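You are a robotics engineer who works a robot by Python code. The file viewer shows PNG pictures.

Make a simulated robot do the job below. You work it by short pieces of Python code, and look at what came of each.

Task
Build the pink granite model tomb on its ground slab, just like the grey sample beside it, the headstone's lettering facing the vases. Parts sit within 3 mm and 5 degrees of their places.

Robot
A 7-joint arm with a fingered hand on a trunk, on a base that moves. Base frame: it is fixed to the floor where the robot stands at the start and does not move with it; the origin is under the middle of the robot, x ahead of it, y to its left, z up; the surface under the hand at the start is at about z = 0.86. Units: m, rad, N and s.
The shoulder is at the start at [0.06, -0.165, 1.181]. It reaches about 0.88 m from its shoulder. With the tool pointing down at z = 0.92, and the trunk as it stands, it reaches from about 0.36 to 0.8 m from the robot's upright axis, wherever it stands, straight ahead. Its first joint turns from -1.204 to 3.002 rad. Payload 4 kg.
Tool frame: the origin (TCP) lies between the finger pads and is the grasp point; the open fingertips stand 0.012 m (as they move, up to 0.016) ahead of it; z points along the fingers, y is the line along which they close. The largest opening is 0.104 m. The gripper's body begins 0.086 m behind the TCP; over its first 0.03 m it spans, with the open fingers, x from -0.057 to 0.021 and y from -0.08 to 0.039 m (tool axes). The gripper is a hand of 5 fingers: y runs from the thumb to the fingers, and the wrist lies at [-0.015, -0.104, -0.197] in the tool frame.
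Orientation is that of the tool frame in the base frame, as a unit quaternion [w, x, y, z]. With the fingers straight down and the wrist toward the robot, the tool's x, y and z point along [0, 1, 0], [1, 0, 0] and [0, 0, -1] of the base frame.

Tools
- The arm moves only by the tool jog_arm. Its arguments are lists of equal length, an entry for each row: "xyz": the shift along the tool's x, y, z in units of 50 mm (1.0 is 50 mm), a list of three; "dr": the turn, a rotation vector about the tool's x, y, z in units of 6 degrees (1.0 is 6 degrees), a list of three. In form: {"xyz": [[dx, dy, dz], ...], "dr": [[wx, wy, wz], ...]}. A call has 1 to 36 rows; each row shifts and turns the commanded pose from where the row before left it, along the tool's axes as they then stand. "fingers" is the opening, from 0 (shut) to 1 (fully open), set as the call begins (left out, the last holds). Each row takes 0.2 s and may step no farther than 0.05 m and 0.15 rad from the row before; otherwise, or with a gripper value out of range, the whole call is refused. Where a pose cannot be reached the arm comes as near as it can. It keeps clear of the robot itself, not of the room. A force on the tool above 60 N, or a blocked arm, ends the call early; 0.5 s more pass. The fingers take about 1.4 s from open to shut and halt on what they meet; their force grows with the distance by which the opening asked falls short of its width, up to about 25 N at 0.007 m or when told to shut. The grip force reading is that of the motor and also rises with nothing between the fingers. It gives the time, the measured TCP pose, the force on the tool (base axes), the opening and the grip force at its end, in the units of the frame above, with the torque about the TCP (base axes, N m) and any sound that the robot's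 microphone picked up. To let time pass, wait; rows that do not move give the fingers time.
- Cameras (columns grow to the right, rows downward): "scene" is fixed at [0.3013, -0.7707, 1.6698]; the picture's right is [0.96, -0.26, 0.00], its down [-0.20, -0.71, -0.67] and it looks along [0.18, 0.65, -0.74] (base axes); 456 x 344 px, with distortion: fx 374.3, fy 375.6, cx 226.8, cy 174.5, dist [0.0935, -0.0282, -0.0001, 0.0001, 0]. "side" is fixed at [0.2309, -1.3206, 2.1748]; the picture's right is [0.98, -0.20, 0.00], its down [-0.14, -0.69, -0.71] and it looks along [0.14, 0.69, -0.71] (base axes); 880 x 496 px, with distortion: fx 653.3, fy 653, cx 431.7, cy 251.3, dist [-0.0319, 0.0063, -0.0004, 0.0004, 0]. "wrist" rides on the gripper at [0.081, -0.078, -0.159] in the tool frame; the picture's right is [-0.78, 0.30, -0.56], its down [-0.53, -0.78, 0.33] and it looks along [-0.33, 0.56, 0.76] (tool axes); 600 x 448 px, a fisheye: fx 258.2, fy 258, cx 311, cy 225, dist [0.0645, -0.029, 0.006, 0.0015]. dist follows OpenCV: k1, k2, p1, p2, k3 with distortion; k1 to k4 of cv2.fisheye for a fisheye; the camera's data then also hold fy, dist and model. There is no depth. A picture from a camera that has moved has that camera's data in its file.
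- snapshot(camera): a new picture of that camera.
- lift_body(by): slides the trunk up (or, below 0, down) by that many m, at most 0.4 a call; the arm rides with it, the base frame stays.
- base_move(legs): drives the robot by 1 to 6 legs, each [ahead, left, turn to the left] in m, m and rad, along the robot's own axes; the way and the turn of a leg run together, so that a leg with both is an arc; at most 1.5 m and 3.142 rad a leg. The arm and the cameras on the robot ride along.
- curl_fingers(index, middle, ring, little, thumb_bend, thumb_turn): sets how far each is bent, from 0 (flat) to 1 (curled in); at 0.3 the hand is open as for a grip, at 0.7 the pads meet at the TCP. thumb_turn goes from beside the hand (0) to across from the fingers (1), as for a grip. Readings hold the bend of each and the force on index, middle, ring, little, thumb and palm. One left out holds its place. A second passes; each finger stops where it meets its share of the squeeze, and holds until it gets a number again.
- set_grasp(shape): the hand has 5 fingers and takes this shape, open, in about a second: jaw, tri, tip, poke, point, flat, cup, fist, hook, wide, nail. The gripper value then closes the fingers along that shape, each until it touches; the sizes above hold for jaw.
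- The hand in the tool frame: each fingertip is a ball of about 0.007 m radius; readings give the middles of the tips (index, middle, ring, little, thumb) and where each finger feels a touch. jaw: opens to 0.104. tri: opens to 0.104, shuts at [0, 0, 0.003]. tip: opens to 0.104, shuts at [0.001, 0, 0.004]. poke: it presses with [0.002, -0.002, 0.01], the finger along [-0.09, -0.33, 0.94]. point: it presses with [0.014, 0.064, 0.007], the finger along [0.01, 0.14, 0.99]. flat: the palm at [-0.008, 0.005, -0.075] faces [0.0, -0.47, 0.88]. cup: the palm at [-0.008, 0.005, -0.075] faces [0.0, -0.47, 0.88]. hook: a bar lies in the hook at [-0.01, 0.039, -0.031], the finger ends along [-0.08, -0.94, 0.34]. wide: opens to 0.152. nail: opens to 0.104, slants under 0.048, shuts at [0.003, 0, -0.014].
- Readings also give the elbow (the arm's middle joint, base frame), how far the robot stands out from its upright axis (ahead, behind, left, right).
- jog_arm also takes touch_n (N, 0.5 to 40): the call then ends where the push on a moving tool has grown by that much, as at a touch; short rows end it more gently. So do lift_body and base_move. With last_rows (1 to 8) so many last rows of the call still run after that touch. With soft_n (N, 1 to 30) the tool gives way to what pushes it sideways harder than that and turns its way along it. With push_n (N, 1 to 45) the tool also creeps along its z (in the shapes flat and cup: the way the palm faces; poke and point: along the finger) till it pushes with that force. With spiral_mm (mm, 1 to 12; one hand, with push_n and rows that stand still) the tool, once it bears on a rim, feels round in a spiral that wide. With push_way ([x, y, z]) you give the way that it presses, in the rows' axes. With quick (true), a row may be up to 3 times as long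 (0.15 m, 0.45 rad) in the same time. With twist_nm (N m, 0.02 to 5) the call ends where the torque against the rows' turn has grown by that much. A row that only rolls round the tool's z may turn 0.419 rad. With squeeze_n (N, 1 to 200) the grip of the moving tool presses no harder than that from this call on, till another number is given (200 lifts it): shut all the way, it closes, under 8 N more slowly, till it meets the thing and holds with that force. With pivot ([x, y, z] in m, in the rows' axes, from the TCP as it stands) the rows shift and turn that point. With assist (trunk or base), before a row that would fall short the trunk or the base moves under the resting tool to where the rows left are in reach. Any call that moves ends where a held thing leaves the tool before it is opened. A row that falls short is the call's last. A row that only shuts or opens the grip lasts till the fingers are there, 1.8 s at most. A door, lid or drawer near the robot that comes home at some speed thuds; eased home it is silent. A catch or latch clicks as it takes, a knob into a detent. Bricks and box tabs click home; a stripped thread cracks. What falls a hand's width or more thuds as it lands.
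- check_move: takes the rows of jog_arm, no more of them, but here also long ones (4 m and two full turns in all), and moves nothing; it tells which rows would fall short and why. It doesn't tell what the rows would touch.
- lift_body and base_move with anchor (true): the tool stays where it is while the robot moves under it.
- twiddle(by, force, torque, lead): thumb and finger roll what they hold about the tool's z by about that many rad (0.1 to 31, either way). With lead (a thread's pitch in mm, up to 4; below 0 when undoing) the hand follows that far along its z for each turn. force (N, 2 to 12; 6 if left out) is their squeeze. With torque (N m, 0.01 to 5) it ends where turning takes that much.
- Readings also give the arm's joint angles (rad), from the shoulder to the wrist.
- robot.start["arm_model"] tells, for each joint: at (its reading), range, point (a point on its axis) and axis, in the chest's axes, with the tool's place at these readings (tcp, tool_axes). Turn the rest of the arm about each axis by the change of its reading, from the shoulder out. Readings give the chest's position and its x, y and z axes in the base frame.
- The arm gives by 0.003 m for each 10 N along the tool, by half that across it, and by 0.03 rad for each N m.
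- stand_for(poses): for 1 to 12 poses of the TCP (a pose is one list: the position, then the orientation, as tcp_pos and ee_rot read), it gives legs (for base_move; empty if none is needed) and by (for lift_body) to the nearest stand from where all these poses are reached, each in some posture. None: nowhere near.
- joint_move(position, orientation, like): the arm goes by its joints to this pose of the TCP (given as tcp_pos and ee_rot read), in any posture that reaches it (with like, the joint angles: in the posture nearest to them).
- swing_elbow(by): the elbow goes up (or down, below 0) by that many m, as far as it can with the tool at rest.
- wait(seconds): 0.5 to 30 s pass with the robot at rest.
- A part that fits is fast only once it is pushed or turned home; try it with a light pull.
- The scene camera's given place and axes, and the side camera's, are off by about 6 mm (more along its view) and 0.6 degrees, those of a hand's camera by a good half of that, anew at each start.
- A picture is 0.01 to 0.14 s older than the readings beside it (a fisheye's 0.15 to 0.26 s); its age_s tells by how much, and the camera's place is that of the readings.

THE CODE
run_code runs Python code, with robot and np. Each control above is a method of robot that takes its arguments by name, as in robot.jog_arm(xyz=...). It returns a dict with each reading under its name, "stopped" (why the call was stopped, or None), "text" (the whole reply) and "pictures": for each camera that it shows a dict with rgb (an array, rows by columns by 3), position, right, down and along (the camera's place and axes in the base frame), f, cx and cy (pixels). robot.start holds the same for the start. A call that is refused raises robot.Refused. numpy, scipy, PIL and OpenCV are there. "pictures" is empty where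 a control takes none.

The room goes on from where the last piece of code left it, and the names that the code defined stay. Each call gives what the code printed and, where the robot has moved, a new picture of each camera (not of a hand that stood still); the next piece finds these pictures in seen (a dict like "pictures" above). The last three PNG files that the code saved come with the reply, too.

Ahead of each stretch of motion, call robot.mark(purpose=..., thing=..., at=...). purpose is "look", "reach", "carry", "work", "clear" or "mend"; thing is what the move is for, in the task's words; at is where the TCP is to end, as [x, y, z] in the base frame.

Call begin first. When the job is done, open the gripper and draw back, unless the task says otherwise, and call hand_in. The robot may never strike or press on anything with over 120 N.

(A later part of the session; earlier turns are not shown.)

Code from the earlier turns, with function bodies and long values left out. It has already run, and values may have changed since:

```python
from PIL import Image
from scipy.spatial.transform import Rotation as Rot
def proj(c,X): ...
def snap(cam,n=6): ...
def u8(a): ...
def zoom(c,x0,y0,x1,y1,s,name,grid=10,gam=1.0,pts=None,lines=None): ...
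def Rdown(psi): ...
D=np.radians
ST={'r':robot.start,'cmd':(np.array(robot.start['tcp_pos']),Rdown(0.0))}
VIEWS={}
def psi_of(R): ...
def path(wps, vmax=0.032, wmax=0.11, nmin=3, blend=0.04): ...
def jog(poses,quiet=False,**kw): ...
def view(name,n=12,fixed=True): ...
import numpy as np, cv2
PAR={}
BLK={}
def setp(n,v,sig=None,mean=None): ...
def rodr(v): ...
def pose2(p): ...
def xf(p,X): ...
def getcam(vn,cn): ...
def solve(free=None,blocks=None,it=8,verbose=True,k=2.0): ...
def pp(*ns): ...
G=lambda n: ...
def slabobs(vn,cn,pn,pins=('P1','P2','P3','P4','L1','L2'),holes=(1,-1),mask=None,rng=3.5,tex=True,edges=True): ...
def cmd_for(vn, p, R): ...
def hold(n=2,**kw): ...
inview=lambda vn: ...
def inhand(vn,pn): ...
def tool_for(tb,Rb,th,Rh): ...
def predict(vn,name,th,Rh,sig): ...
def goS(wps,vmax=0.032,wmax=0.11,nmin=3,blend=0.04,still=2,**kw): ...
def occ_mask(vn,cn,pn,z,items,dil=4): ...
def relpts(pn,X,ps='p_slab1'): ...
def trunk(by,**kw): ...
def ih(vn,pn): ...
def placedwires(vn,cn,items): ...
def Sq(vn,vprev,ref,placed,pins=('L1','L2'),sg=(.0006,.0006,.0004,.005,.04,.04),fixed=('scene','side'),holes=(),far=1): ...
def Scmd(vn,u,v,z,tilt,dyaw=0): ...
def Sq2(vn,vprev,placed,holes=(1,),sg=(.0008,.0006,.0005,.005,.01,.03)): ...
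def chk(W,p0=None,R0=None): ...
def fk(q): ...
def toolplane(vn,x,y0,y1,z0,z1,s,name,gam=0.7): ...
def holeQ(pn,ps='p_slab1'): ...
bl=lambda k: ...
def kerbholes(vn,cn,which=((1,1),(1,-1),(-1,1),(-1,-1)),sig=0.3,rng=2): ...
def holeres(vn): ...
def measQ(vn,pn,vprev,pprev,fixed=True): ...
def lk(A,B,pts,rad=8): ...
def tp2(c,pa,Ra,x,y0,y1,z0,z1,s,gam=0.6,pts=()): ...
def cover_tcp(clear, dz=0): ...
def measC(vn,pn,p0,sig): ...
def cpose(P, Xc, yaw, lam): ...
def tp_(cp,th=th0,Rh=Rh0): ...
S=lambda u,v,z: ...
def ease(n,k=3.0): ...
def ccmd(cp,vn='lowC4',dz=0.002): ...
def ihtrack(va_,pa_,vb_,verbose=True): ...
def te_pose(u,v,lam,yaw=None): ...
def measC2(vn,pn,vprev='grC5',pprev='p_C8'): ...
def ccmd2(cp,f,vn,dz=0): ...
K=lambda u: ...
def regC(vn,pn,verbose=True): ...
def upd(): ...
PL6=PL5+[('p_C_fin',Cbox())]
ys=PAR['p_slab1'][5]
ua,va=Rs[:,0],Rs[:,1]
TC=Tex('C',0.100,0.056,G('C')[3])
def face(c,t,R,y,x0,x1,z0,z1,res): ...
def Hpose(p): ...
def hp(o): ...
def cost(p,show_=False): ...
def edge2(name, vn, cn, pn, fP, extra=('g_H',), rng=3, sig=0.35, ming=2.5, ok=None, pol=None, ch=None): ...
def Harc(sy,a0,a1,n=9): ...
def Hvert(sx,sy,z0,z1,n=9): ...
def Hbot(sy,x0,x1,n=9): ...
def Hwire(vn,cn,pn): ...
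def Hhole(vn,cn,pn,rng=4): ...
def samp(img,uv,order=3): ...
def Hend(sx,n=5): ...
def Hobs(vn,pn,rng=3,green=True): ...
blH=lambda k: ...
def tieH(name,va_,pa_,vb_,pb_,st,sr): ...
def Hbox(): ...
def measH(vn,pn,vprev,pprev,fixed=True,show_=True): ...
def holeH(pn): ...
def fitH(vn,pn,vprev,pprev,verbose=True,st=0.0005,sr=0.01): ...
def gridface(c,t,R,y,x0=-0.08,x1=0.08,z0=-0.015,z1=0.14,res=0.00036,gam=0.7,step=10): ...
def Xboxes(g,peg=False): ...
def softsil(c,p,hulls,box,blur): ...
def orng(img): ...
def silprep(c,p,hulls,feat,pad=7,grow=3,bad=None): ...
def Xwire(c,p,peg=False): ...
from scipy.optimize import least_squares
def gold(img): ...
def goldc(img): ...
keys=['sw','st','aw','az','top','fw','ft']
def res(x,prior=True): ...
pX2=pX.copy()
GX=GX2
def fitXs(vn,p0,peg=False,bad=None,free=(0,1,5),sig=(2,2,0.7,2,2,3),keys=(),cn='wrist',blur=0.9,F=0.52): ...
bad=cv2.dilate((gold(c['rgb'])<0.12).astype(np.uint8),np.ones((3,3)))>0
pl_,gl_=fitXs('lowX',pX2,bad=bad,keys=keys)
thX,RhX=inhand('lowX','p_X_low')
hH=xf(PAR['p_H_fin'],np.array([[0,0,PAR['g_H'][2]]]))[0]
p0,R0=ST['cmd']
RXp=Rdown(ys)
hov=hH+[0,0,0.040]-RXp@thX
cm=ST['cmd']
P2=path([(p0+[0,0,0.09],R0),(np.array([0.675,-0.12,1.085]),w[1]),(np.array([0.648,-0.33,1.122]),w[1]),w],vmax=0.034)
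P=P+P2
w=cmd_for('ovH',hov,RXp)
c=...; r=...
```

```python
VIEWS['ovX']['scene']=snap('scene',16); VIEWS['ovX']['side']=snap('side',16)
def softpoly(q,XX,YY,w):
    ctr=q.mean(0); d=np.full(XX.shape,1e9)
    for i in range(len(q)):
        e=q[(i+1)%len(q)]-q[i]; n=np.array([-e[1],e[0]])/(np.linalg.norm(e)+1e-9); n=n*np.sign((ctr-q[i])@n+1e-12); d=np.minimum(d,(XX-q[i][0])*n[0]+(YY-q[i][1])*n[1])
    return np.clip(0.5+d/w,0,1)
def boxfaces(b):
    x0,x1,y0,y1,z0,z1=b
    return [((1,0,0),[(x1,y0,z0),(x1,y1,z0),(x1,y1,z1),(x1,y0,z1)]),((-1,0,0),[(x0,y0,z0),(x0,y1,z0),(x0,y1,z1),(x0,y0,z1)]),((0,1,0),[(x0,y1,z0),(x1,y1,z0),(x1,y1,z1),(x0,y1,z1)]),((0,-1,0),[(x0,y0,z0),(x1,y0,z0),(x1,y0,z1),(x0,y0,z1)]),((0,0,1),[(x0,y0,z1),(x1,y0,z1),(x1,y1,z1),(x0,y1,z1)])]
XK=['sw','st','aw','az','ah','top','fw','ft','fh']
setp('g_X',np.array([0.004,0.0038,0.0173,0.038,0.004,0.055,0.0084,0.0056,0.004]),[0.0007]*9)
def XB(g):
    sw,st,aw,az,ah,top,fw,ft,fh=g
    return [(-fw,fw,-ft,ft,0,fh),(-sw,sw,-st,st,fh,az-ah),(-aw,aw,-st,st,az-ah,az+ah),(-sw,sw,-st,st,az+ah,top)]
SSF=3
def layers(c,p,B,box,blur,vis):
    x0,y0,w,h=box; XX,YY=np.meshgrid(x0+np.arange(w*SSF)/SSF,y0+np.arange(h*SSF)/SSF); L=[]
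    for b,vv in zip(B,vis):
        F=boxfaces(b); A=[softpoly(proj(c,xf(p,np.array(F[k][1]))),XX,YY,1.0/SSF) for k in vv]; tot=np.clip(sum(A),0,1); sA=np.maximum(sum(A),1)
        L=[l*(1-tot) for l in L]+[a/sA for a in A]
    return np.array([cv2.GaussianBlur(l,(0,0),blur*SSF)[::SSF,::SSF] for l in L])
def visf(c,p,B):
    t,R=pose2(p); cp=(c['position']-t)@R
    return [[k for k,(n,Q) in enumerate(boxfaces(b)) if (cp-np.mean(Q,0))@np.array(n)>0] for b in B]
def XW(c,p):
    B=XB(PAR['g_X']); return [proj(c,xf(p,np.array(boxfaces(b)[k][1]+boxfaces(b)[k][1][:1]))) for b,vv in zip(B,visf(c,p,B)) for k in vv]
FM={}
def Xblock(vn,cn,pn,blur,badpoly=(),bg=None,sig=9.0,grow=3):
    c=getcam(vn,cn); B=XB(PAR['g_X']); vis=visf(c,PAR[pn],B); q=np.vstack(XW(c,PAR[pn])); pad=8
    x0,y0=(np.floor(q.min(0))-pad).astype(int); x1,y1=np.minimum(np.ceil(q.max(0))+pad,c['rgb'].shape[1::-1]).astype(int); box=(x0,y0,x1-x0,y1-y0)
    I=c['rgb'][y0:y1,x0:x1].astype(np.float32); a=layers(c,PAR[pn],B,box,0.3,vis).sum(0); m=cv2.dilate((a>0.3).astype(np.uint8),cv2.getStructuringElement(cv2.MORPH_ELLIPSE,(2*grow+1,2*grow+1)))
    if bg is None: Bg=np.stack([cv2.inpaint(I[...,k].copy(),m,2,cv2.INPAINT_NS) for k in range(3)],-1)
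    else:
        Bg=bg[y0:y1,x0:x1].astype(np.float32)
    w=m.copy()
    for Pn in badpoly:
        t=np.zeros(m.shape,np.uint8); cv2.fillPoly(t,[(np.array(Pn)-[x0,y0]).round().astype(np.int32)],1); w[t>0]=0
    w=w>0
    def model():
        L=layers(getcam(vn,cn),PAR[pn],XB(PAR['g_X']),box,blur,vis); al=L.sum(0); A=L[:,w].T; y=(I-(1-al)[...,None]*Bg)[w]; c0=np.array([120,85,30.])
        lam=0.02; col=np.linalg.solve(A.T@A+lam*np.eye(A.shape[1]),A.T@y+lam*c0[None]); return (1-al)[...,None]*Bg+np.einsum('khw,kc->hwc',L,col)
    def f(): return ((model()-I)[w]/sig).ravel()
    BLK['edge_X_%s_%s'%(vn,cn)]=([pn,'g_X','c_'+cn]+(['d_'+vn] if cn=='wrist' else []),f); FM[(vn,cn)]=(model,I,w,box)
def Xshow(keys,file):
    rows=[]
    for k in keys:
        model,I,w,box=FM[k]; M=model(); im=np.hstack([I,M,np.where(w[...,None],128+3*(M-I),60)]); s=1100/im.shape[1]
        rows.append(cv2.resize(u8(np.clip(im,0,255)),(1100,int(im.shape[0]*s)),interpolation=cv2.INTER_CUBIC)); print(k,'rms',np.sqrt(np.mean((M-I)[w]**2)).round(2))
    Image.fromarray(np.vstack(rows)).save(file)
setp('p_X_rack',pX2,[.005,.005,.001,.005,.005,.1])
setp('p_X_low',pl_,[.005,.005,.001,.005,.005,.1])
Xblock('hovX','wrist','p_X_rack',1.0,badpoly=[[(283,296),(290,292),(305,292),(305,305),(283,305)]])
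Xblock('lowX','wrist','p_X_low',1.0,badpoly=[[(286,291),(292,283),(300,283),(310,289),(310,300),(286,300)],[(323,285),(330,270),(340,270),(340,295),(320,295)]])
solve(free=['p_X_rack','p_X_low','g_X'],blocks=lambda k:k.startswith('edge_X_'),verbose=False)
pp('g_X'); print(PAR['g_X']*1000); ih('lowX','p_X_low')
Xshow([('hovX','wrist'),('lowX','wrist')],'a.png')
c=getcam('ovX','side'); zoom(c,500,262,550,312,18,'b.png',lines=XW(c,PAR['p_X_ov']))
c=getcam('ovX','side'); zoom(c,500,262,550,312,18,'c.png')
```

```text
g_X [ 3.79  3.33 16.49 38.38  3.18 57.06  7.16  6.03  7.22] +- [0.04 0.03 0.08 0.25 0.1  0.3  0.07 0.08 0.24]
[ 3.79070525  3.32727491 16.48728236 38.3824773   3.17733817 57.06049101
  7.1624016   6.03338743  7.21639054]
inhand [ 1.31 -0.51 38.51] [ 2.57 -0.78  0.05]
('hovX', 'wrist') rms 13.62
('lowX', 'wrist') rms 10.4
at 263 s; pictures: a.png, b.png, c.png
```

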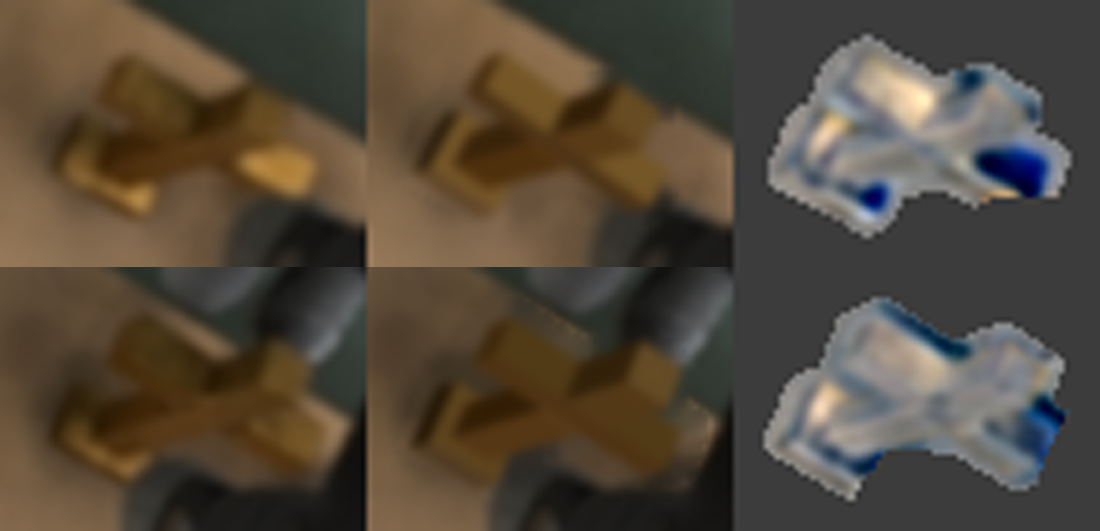

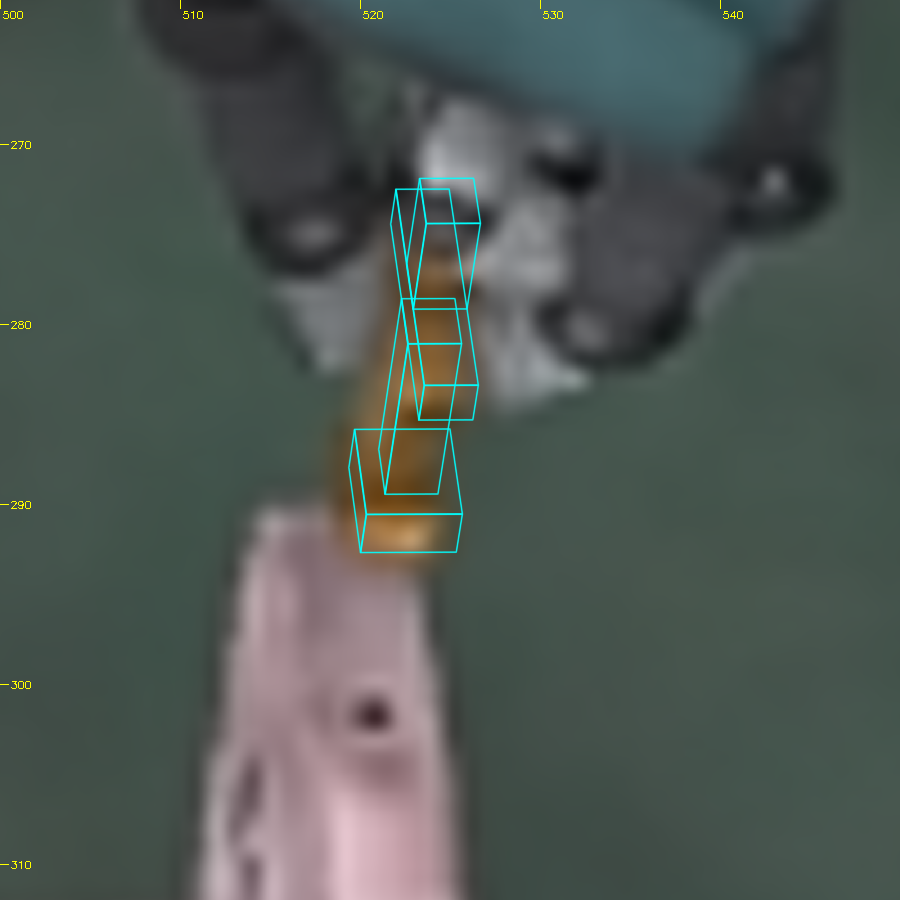

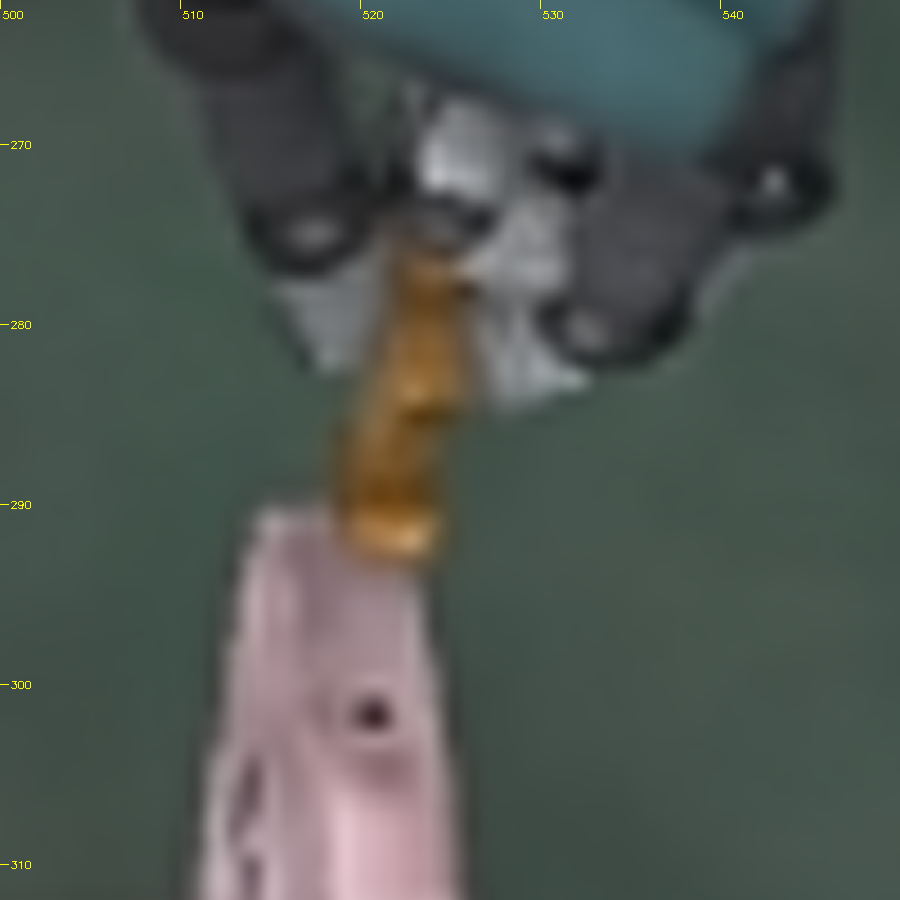

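```python
gd=np.array([120,88,35.]); gd/=np.linalg.norm(gd)
def Xblock(vn,cn,pn,blur,badpoly=(),bg=None,sig=6.0,grow=3,wg=0.4,bgfix=None,cblur=0):
    c=getcam(vn,cn); B=XB(PAR['g_X']); vis=visf(c,PAR[pn],B); q=np.vstack(XW(c,PAR[pn])); pad=8
    x0,y0=(np.floor(q.min(0))-pad).astype(int); x1,y1=np.minimum(np.ceil(q.max(0))+pad,c['rgb'].shape[1::-1]).astype(int); box=(x0,y0,x1-x0,y1-y0)
    I=c['rgb'][y0:y1,x0:x1].astype(np.float32); a=layers(c,PAR[pn],B,box,0.3,vis).sum(0); m=cv2.dilate((a>0.3).astype(np.uint8),cv2.getStructuringElement(cv2.MORPH_ELLIPSE,(2*grow+1,2*grow+1)))
    bad=np.zeros(m.shape,np.uint8)
    for Pn in badpoly: cv2.fillPoly(bad,[(np.array(Pn)-[x0,y0]).round().astype(np.int32)],1)
    mi=np.maximum(m,bad)
    if bg is None: Bg=np.stack([cv2.inpaint(I[...,k].copy(),mi,2,cv2.INPAINT_NS) for k in range(3)],-1)
    else:
        B0=(bg(box) if callable(bg) else bg[y0:y1,x0:x1]).astype(np.float32); ok=(mi==0).astype(np.float32)
        gain=np.stack([cv2.GaussianBlur(I[...,k]*B0[...,k]*ok,(0,0),4)/(cv2.GaussianBlur(B0[...,k]**2*ok,(0,0),4)+1e-6) for k in range(3)],-1); Bg=B0*np.clip(gain,0.5,1.6)
    w=(m>0)&(bad==0); GXx,GYy=np.meshgrid(np.arange(box[2])/5.,np.arange(box[3])/5.)
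    def model():
        L=layers(getcam(vn,cn),PAR[pn],XB(PAR['g_X']),box,blur,vis); al=L.sum(0); n=len(L); s=L.sum((1,2))+1e-9
        cx=(L*GXx).sum((1,2))/s; cy=(L*GYy).sum((1,2))/s
        L=np.concatenate([L,L*(GXx[None]-cx[:,None,None]),L*(GYy[None]-cy[:,None,None])]); A=L[:,w].T; y=(I-(1-al)[...,None]*Bg)[w]
        lam=np.r_[[0.03]*n,[0.3]*(2*n)]; yg=y@gd; cg=np.linalg.solve(A.T@A+np.diag(lam),A.T@yg+np.r_[[0.03*140]*n,[0]*(2*n)])
        yo=y-np.outer(yg,gd); lam2=np.r_[[1.0]*n,[6]*(2*n)]; co=np.linalg.solve(A.T@A+np.diag(lam2),A.T@yo)
        return (1-al)[...,None]*Bg+np.einsum('khw,kc->hwc',L,np.outer(cg,gd)+co)
    def f():
        r=(model()-I)[w]; return ((r-(1-wg)*np.outer(r@gd,gd))/sig).ravel()
    BLK['edge_X_%s_%s'%(vn,cn)]=([pn,'g_X','c_'+cn]+(['d_'+vn] if cn=='wrist' else []),f); FM[(vn,cn)]=(model,I,w,box)
setp('g_X',np.array([0.004,0.0038,0.0173,0.038,0.004,0.055,0.0084,0.0056,0.004]),[0.0005]*9)
setp('p_X_rack',pX2,[.005,.005,.0005,.005,.005,.1])
setp('p_X_low',pl_,[.005,.005,.0005,.005,.005,.1])
# register the view
def regX(vn,pn,th,Rh):
    for k in [k for k in BLK if inview(vn)(k)]: BLK.pop(k)
    getcam(vn,'wrist')
    for itr in range(3):
        HB=[('p_H_fin',Hbox())]
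        mk=occ_mask(vn,'wrist','p_slab1',0,HB+PL6,5)
        o=slabobs(vn,'wrist','p_slab1',pins=(),mask=mk,holes=())
        o2=TC.match(vn,'wrist','p_C_fin',search=0.004,mask=occ_mask(vn,'wrist','p_C_fin',G('C')[3],HB,4))
        solve(free=['d_'+vn],blocks=inview(vn),verbose=False)
    predict(vn,pn,th,Rh,[.01,.01,.01,.1,.1,.1]); print(o,o2); pp('d_'+vn)
regX('ovX','p_X_ov',thX,RhX)
print('predicted',(relpts('p_X_ov',np.array([[0,0,0],[0,0,-0.01]]))*1000).round(2))
for cn in('wrist','scene','side'):
    print(cn,Hhole('ovX',cn,'p_H_fin',3), np.round(BLK['hole_Hh_ovX_'+cn][1]()*0.2,2) if 'hole_Hh_ovX_'+cn in BLK else None)
print([k for k in BLK if 'ovX' in k])
```

```text
(0, 50, 0) 39
d_ovX mm [-1.63 -0.21 -1.61] deg [ 0.004  0.171 -0.084] +- [0.36 0.36 0.34] [0.061 0.053 0.045]
predicted [[130.73   3.39 192.33]
 [130.72   3.41 182.33]]
wrist [266.19665519 287.04761205   1.01451599 144.40077076   0.74083718
  -1.65372569   0.70899321   0.93781186] [0.06 0.12]
scene [338.25170634 218.09129145   0.40612445 161.02195452   3.2691175
  -2.34672423   0.77385226   1.08110088] [-0.1  -0.27]
side [ 5.20742072e+02  3.01674546e+02  3.00924280e-01  1.47930810e+02
  5.14149139e+00 -5.26689142e+00  6.18707526e-01  1.16321992e+00] [-0.08 -0.32]
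['edge_X_hovX_wrist', 'edge_slaby0z1_ovX_wrist', 'edge_slaby1z1_ovX_wrist', 'edge_slabx1z1_ovX_wrist', 'tex_C_ovX_wrist', 'hole_Hh_ovX_wrist', 'hole_Hh_ovX_scene', 'hole_Hh_ovX_side']
at 263 s; pictures: none, as the robot has not moved
```

```python
THUMB=[(288.5,279),(291,274),(297,271.5),(306,273.5),(322,275.5),(345,276),(345,310),(292,310),(288.5,290)]
FING=[(288,250),(290,254),(304,263),(312,257),(325,262),(340,262),(340,235),(288,235)]
def Xall(vn,pn,sbad=None,dbad=None):
    Xblock(vn,'wrist',pn,1.0,badpoly=[THUMB],grow=3)
    c=getcam(vn,'scene'); q=proj(c,xf(PAR[pn],np.array([[0,0,0.0]])))[0]
    Xblock(vn,'scene',pn,0.75,badpoly=[np.array([(-14,-6.2),(0,-6.2),(2,-8),(2,-30),(-14,-30)])+q, np.array([(7.5,-3.5),(20,-3.5),(20,-30),(0,-30),(0,-8),(7.5,-8)])+q],bg=VIEWS['hovX']['scene']['rgb'],grow=2,sig=7)
    c=getcam(vn,'side'); q=proj(c,xf(PAR[pn],np.array([[0,0,0.0]])))[0]
    Xblock(vn,'side',pn,0.7,badpoly=[np.array([(-14,-6.5),(14,-6.5),(14,-30),(-14,-30)])+q],bg=VIEWS['hovX']['side']['rgb'],grow=2,sig=9)
def tieX(vn,pn,th,Rh,st=(0.0015,0.001,0.001),sr=(0.012,0.012,0.03)):
    pg=np.array([0,0,0.038])
    def f():
        t,R=inhand(vn,pn); return np.r_[(t+R@pg-(th+Rh@pg))/np.array(st),Rot.from_matrix(R@Rh.T).as_rotvec()/np.array(sr)]
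    BLK['con_X_%s_wrist'%vn]=([pn,'d_'+vn],f)
for it in range(2):
    Xblock('hovX','wrist','p_X_rack',1.0,badpoly=[[(283,296),(290,292),(305,292),(305,305),(283,305)]])
    Xblock('lowX','wrist','p_X_low',1.0,badpoly=[[(286,291),(292,283),(300,283),(310,289),(310,300),(286,300)],[(323,285),(330,270),(340,270),(340,295),(320,295)]])
    Xall('ovX','p_X_ov'); tieX('ovX','p_X_ov',thX,RhX)
    solve(free=['p_X_rack','p_X_low','g_X','p_X_ov'],blocks=lambda k:k.startswith(('edge_X_','con_X_')),verbose=False)
    pp('g_X'); ih('lowX','p_X_low'); ih('ovX','p_X_ov'); pp('p_X_ov')
    print('fitted',(relpts('p_X_ov',np.array([[0,0,0.038],[0,0,0],[0,0,-0.01]]))*1000).round(2).tolist())
Xshow([('hovX','wrist'),('lowX','wrist'),('ovX','wrist')],'a.png');Xshow([('ovX','scene'),('ovX','side')],'b.png')
```

```text
g_X [ 3.84  3.43 17.29 37.95  3.88 56.22  8.73  5.38  5.25] +- [0.04 0.03 0.07 0.18 0.08 0.21 0.06 0.05 0.18]
inhand [-0.54  0.7  39.98] [ 0.88 -0.16 -0.09]
inhand [-0.48 -0.16 41.84] [ 3.48 -0.88 -1.78]
p_X_ov mm [ 635.47 -391.8  1067.53] deg [ 1.689 -0.906 76.212] +- [0.06 0.08 0.16] [0.153 0.143 0.301]
fitted [[130.85, 2.8, 228.26], [129.75, 3.45, 190.28], [129.47, 3.62, 180.29]]
g_X [ 3.8   3.4  17.24 37.88  3.84 56.39  8.85  5.45  5.19] +- [0.04 0.04 0.07 0.19 0.09 0.22 0.06 0.05 0.18]
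inhand [-0.54  0.77 40.03] [ 1.12 -0.17 -0.09]
inhand [-0.55 -0.19 42.05] [ 4.02 -0.75 -1.77]
p_X_ov mm [ 635.43 -391.87 1067.32] deg [ 1.68  -0.774 75.669] +- [0.06 0.08 0.17] [0.159 0.149 0.296]
fitted [[130.81, 2.8, 228.05], [129.72, 3.38, 190.07], [129.44, 3.53, 180.07]]
('hovX', 'wrist') rms 6.41
('lowX', 'wrist') rms 5.7
('ovX', 'wrist') rms 4.42
('ovX', 'scene') rms 7.94
('ovX', 'side') rms 9.0
at 263 s; pictures: a.png, b.png
```

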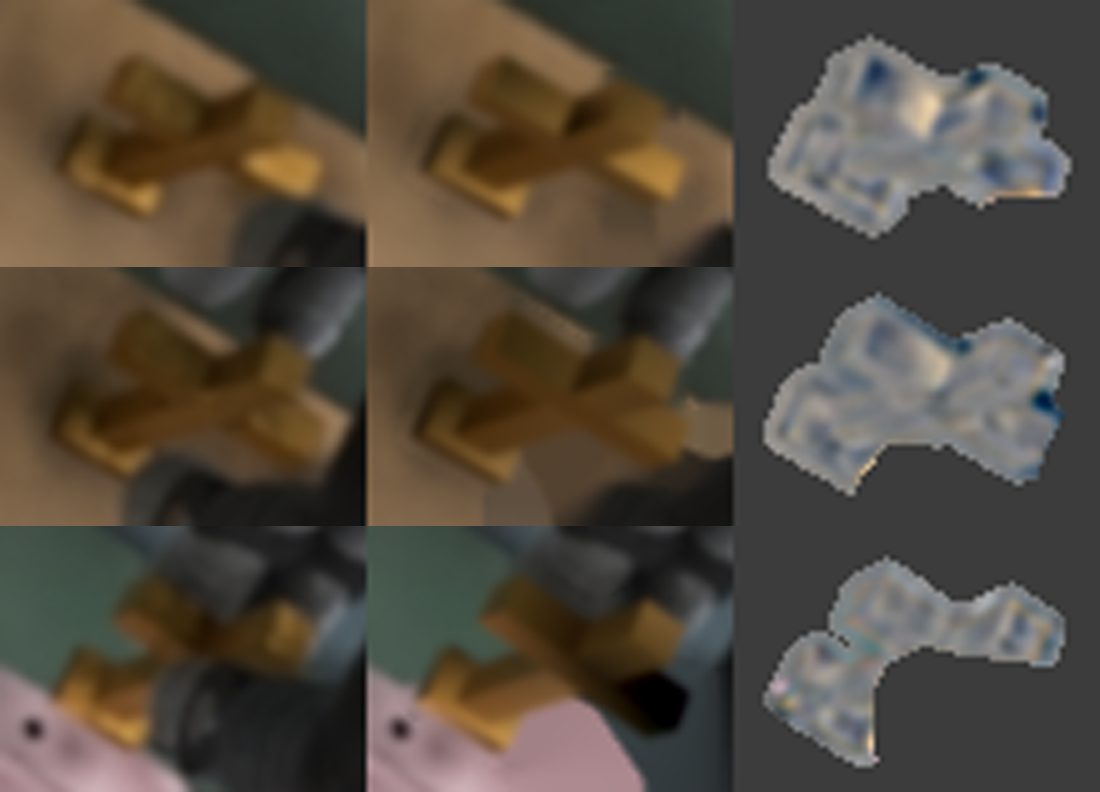

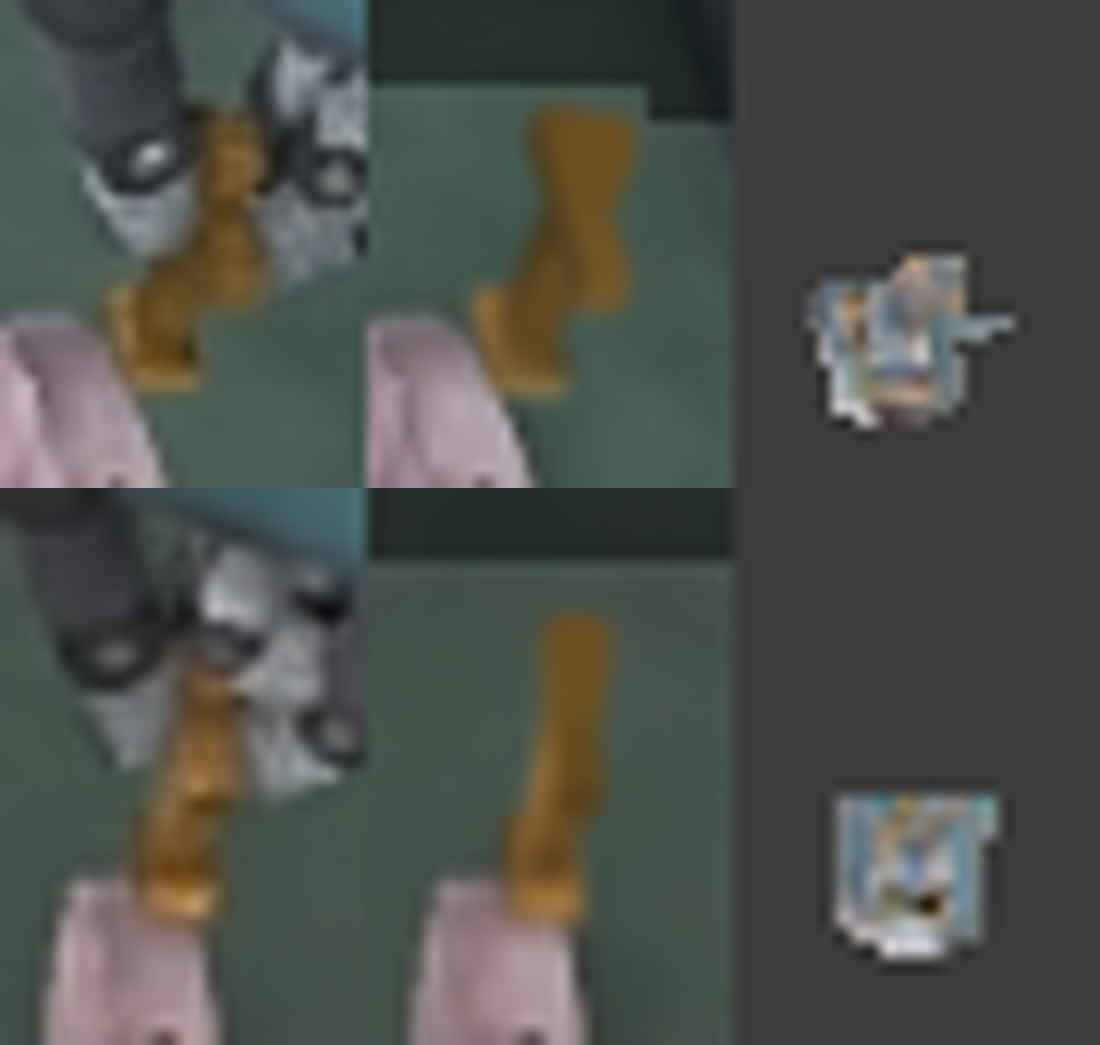

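```python
setp('p_X_gr',PAR['p_X_low'].copy(),[.003,.003,.0003,.02,.02,.1])
# z of rack top as seen in lowX is used for grX (same tool pose)
for it in range(2):
    Xblock('grX','wrist','p_X_gr',1.0,badpoly=[THUMB],grow=3)
    solve(free=['p_X_gr'],blocks=lambda k:k.startswith('edge_X_grX'),verbose=False); ih('grX','p_X_gr')
Xshow([('grX','wrist')],'a.png')
def holefix(vn):
    ob=[(getcam(vn,cn),Hhole(vn,cn,'p_H_fin',3)) for cn in('wrist','scene','side')]; ob=[(c,h[:2]) for c,h in ob if h is not None]
    f=lambda X:np.concatenate([proj(c,X[None])[0]-q for c,q in ob]); s=least_squares(f,hH,x_scale=1e-3); return s.x,s.fun
hX,rs=holefix('ovX'); print(((hX-hH)*1000).round(2),rs.round(2))
def relh(pn,h,zs=(0.038,0,-0.01)):
    Q=xf(PAR[pn],np.array([[0,0,z] for z in zs]))-h; return (np.c_[Q@ua,Q@va,Q[:,2]]*1000).round(2).tolist()
print(ua,va)
print('all',relh('p_X_ov',hX))
keep=PAR['p_X_ov'].copy()
for cams in(('wrist',),('wrist','scene'),('wrist','side'),('scene','side')):
    PAR['p_X_ov']=keep.copy(); th_,Rh_=inhand('grX','p_X_gr'); tieX('ovX','p_X_ov',th_,Rh_,st=(0.001,0.0005,0.0005),sr=(0.02,0.01,0.02))
    solve(free=['p_X_ov'],blocks=lambda k:k=='con_X_ovX_wrist' or k in ['edge_X_ovX_'+c for c in cams],verbose=False); print(cams,relh('p_X_ov',hX)); ih('ovX','p_X_ov')
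PAR['p_X_ov']=keep.copy()
A=VIEWS['grX']['wrist']['rgb'];B=VIEWS['ovX']['wrist']['rgb']
o=np.hstack([zoom(A,262,250,332,300,8,None,gam=0.7),zoom(B,262,250,332,300,8,None,gam=0.7)]); Image.fromarray(o).save('b.png')
```

```text
inhand [ 0.07 -0.1  39.97] [ 3.15 -0.78 -0.44]
inhand [ 0.26 -0.23 39.91] [ 2.13 -1.13 -0.82]
('grX', 'wrist') rms 4.42
[ 0.29 -0.23 -0.81] [-0.01  0.02  0.    0.02  0.04 -0.03]
[ 9.83012005e-01 -1.83541101e-01  2.49788951e-04] [1.83541062e-01 9.83012029e-01 1.72555451e-04]
all [[-0.72, 2.78, 73.36], [-1.81, 3.36, 35.38], [-2.09, 3.51, 25.38]]
('wrist',) [[-1.48, 3.5, 74.9], [-2.35, 3.89, 36.91], [-2.58, 4.0, 26.92]]
inhand [-1.000e-02 -7.200e-01  4.052e+01] [ 4.09 -0.5  -1.42]
('wrist', 'scene') [[-0.96, 2.99, 73.85], [-1.98, 3.53, 35.86], [-2.25, 3.67, 25.87]]
inhand [-0.38 -0.36 41.57] [ 4.03 -0.69 -1.67]
('wrist', 'side') [[-0.91, 2.96, 73.75], [-1.94, 3.49, 35.77], [-2.21, 3.63, 25.78]]
inhand [-0.42 -0.31 41.66] [ 3.98 -0.68 -1.68]
('scene', 'side') [[-1.37, 1.53, 74.46], [-2.58, 2.13, 36.48], [-2.9, 2.29, 26.49]]
inhand [-1.77 -0.97 40.95] [ 2.28 -0.84 -1.95]
at 263 s; pictures: a.png, b.png
```

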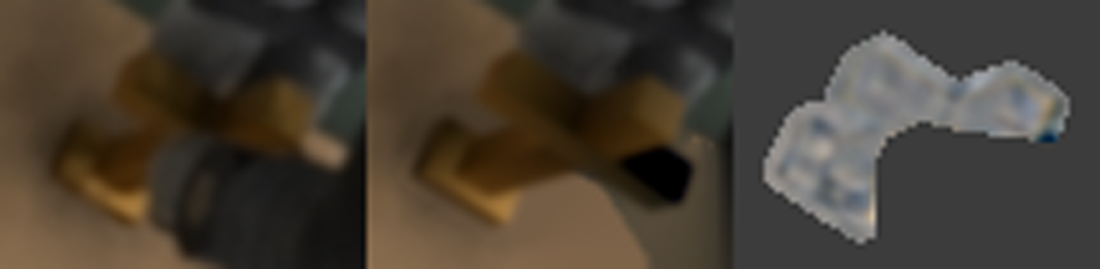

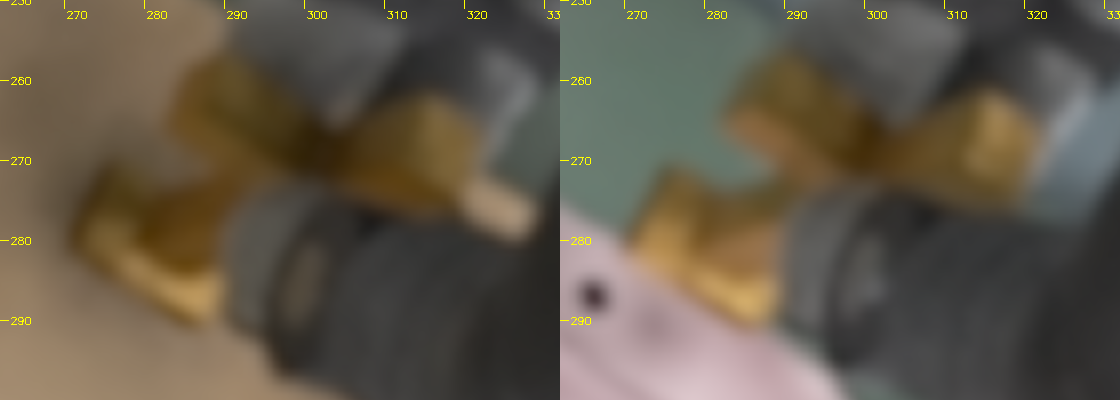

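```python
def mkR(yaw,a,b):
    # in-hand rotation from the three printed angles (deg)
    best=least_squares(lambda x:np.degrees((rodr(x)@RhX)[[1,2,2],[0,0,1]])-[yaw,a,b],np.zeros(3)); return rodr(best.x)@RhX
thX1=np.array([-0.0003,-0.0003,0.0412]); RhX1=mkR(3.2,-0.6,-1.3)
RbX=rodr(np.array([0,0,ys+np.pi/2]))
w=cmd_for('ovX',*tool_for(hX+[0,0,0.0165],RbX,thX1,RhX1)); print(w[0]-ST['cmd'][0],psi_of(w[1]),w[1][:,2])
r=goS([w],vmax=0.008,wmax=0.03,still=5)
view('ovXb'); VIEWS['ovXb']['scene']=snap('scene',16); VIEWS['ovXb']['side']=snap('side',16)
regX('ovXb','p_X_ovb',thX1,RhX1); print('predicted',relh('p_X_ovb',hX))
c=getcam('ovXb','wrist'); zoom(c,240,240,340,320,11,'a.png',gam=0.8,pts=proj(c,hX[None]))
c=getcam('ovXb','scene'); o1=zoom(c,320,185,365,235,12,None,lines=XW(c,PAR['p_X_ovb']),pts=proj(c,hX[None])); o2=zoom(c,320,185,365,235,12,None)
c=getcam('ovXb','side'); o3=zoom(c,500,270,545,320,12,None,lines=XW(c,PAR['p_X_ovb']),pts=proj(c,hX[None])); o4=zoom(c,500,270,545,320,12,None)
Image.fromarray(np.vstack([np.hstack([o1,o2]),np.hstack([o3,o4])])).save('b.png')
```

```text
[ 0.00045508 -0.00327885 -0.01974247] -7.54356260821741 [ 0.01774253 -0.00976897 -0.99979486]
t 265.4 stopped None tcp [0.6374, -0.396, 1.0888] psi -7.86 zaxis [ 0.0201 -0.017  -0.9997] | err mm [-0.1  2.3 -0.6] deg [-0.41 -0.14 -0.32]
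  F [-0.4, 0.0, -0.9] T [0.0, 0.0, 0.03] w 0.0007 gf 14.7 ff [6.6, 8.3, 0.0, 0.0, 14.8, 0.0]
   mean force: [-0.01, -0.06, -0.42]
   fingertips: [[0.009, 0.0082, 0.004], [-0.009, 0.0068, 0.0036], [-0.0261, -0.0054, -0.0666], [-0.0373, -0.0058, -0.0704], [0.0014, -0.0098, 0.0018]]
   touch: [[0.0087, 0.0034, 0.0033], [-0.0068, 0.002, 0.004], -, -, [-0.0004, -0.0055, 0.0033]]
   joint angles: [1.361, 1.15, -1.281, 1.477, 1.148, -1.066, 0.511]
   elbow: [0.2115, -0.4669, 1.2584]
   joints allow a turn about the tool's z of: [2.269, -1.571]
   chest position: [0.004, -0.0055, 1.2863]
ovXb cam in tool [ 0.0809 -0.0786 -0.1581]
(0, 48, 0) 36
d_ovXb mm [-1.67 -0.33 -1.96] deg [-0.032  0.08  -0.087] +- [0.34 0.35 0.33] [0.063 0.055 0.048]
predicted [[-0.17, 0.45, 53.7], [-0.14, 0.24, 15.7], [-0.13, 0.18, 5.7]]
at 265 s; pictures: scene, wrist, side, a.png, b.png
```

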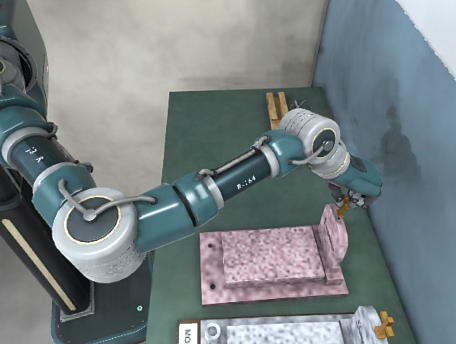

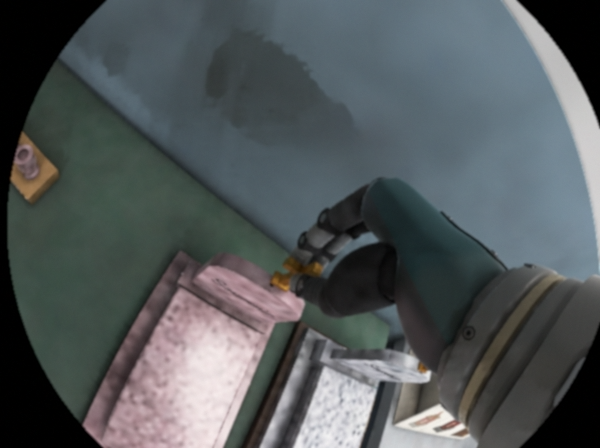

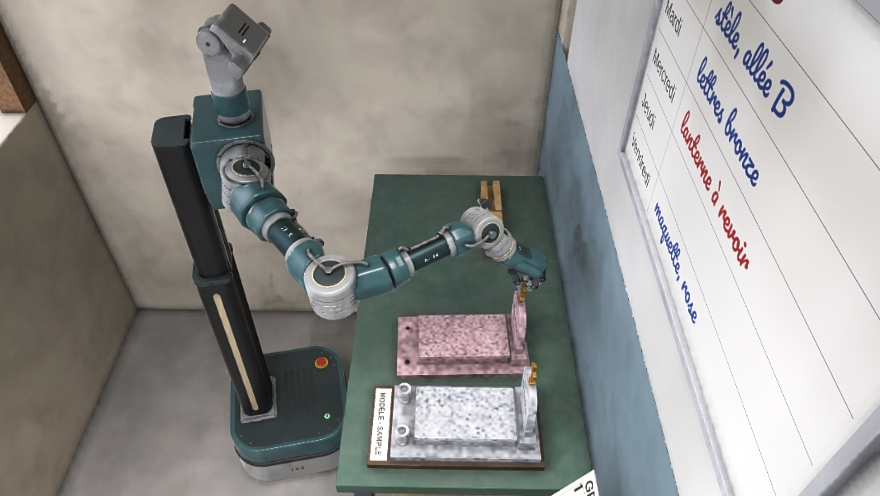

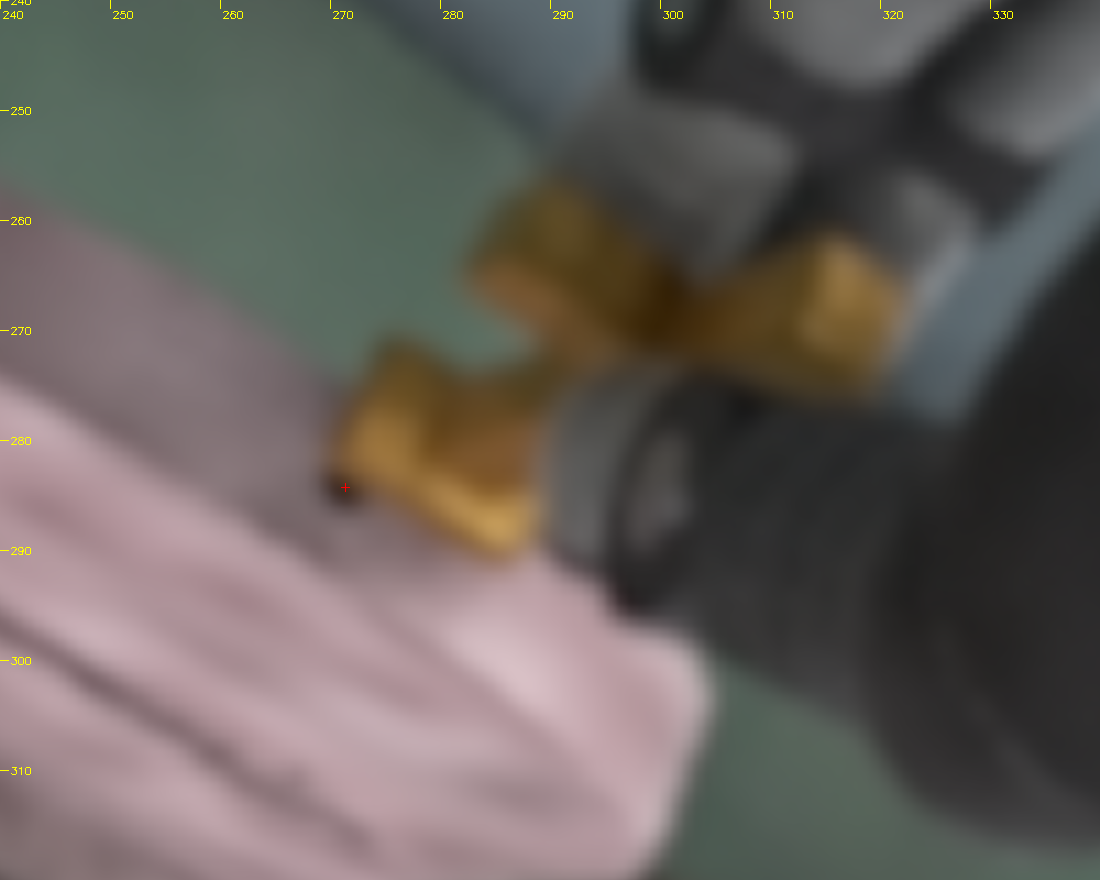

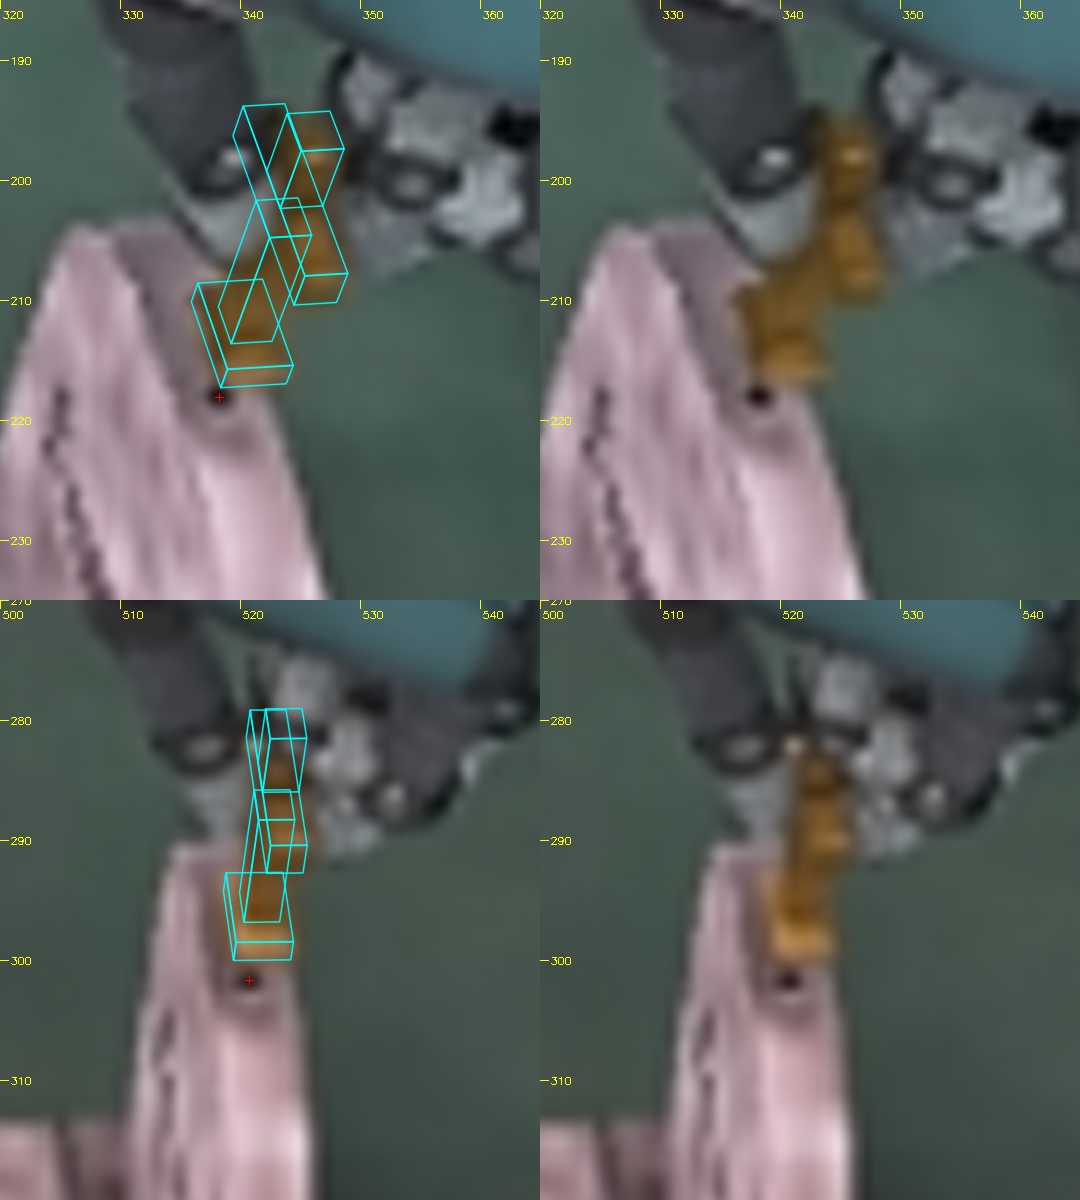

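```python
keep=PAR['p_X_ovb'].copy()
for cams in(('wrist',),('scene','side'),('wrist','scene','side')):
    PAR['p_X_ovb']=keep.copy(); tieX('ovXb','p_X_ovb',thX1,RhX1,st=(0.001,0.0005,0.0005),sr=(0.02,0.01,0.02))
    for it in range(2):
        Xall('ovXb','p_X_ovb')
        solve(free=['p_X_ovb'],blocks=lambda k:k=='con_X_ovXb_wrist' or k in ['edge_X_ovXb_'+c for c in cams],verbose=False)
    print(cams,relh('p_X_ovb',hX),np.degrees(PAR['p_X_ovb'][5]-ys)-90); ih('ovXb','p_X_ovb')
Xshow([('ovXb','wrist'),('ovXb','scene'),('ovXb','side')],'a.png')
```

```text
('wrist',) [[-0.04, 0.36, 53.51], [-0.52, 0.32, 15.51], [-0.65, 0.31, 5.51]] -0.6830580352007587
inhand [-0.2  -0.68 41.38] [ 3.51 -0.84 -2.08]
('scene', 'side') [[-0.27, -1.02, 52.68], [-2.6, -0.97, 14.75], [-3.21, -0.96, 4.77]] 2.147243545183784
inhand [-1.37 -2.84 42.11] [ 0.7  -1.18 -4.8 ]
('wrist', 'scene', 'side') [[0.49, -0.09, 52.61], [-0.39, 0.02, 14.62], [-0.62, 0.05, 4.62]] -0.007595007152545463
inhand [-0.49 -0.59 42.28] [ 2.85 -1.1  -2.66]
('ovXb', 'wrist') rms 4.94
('ovXb', 'scene') rms 19.52
('ovXb', 'side') rms 21.99
at 265 s; pictures: a.png
```

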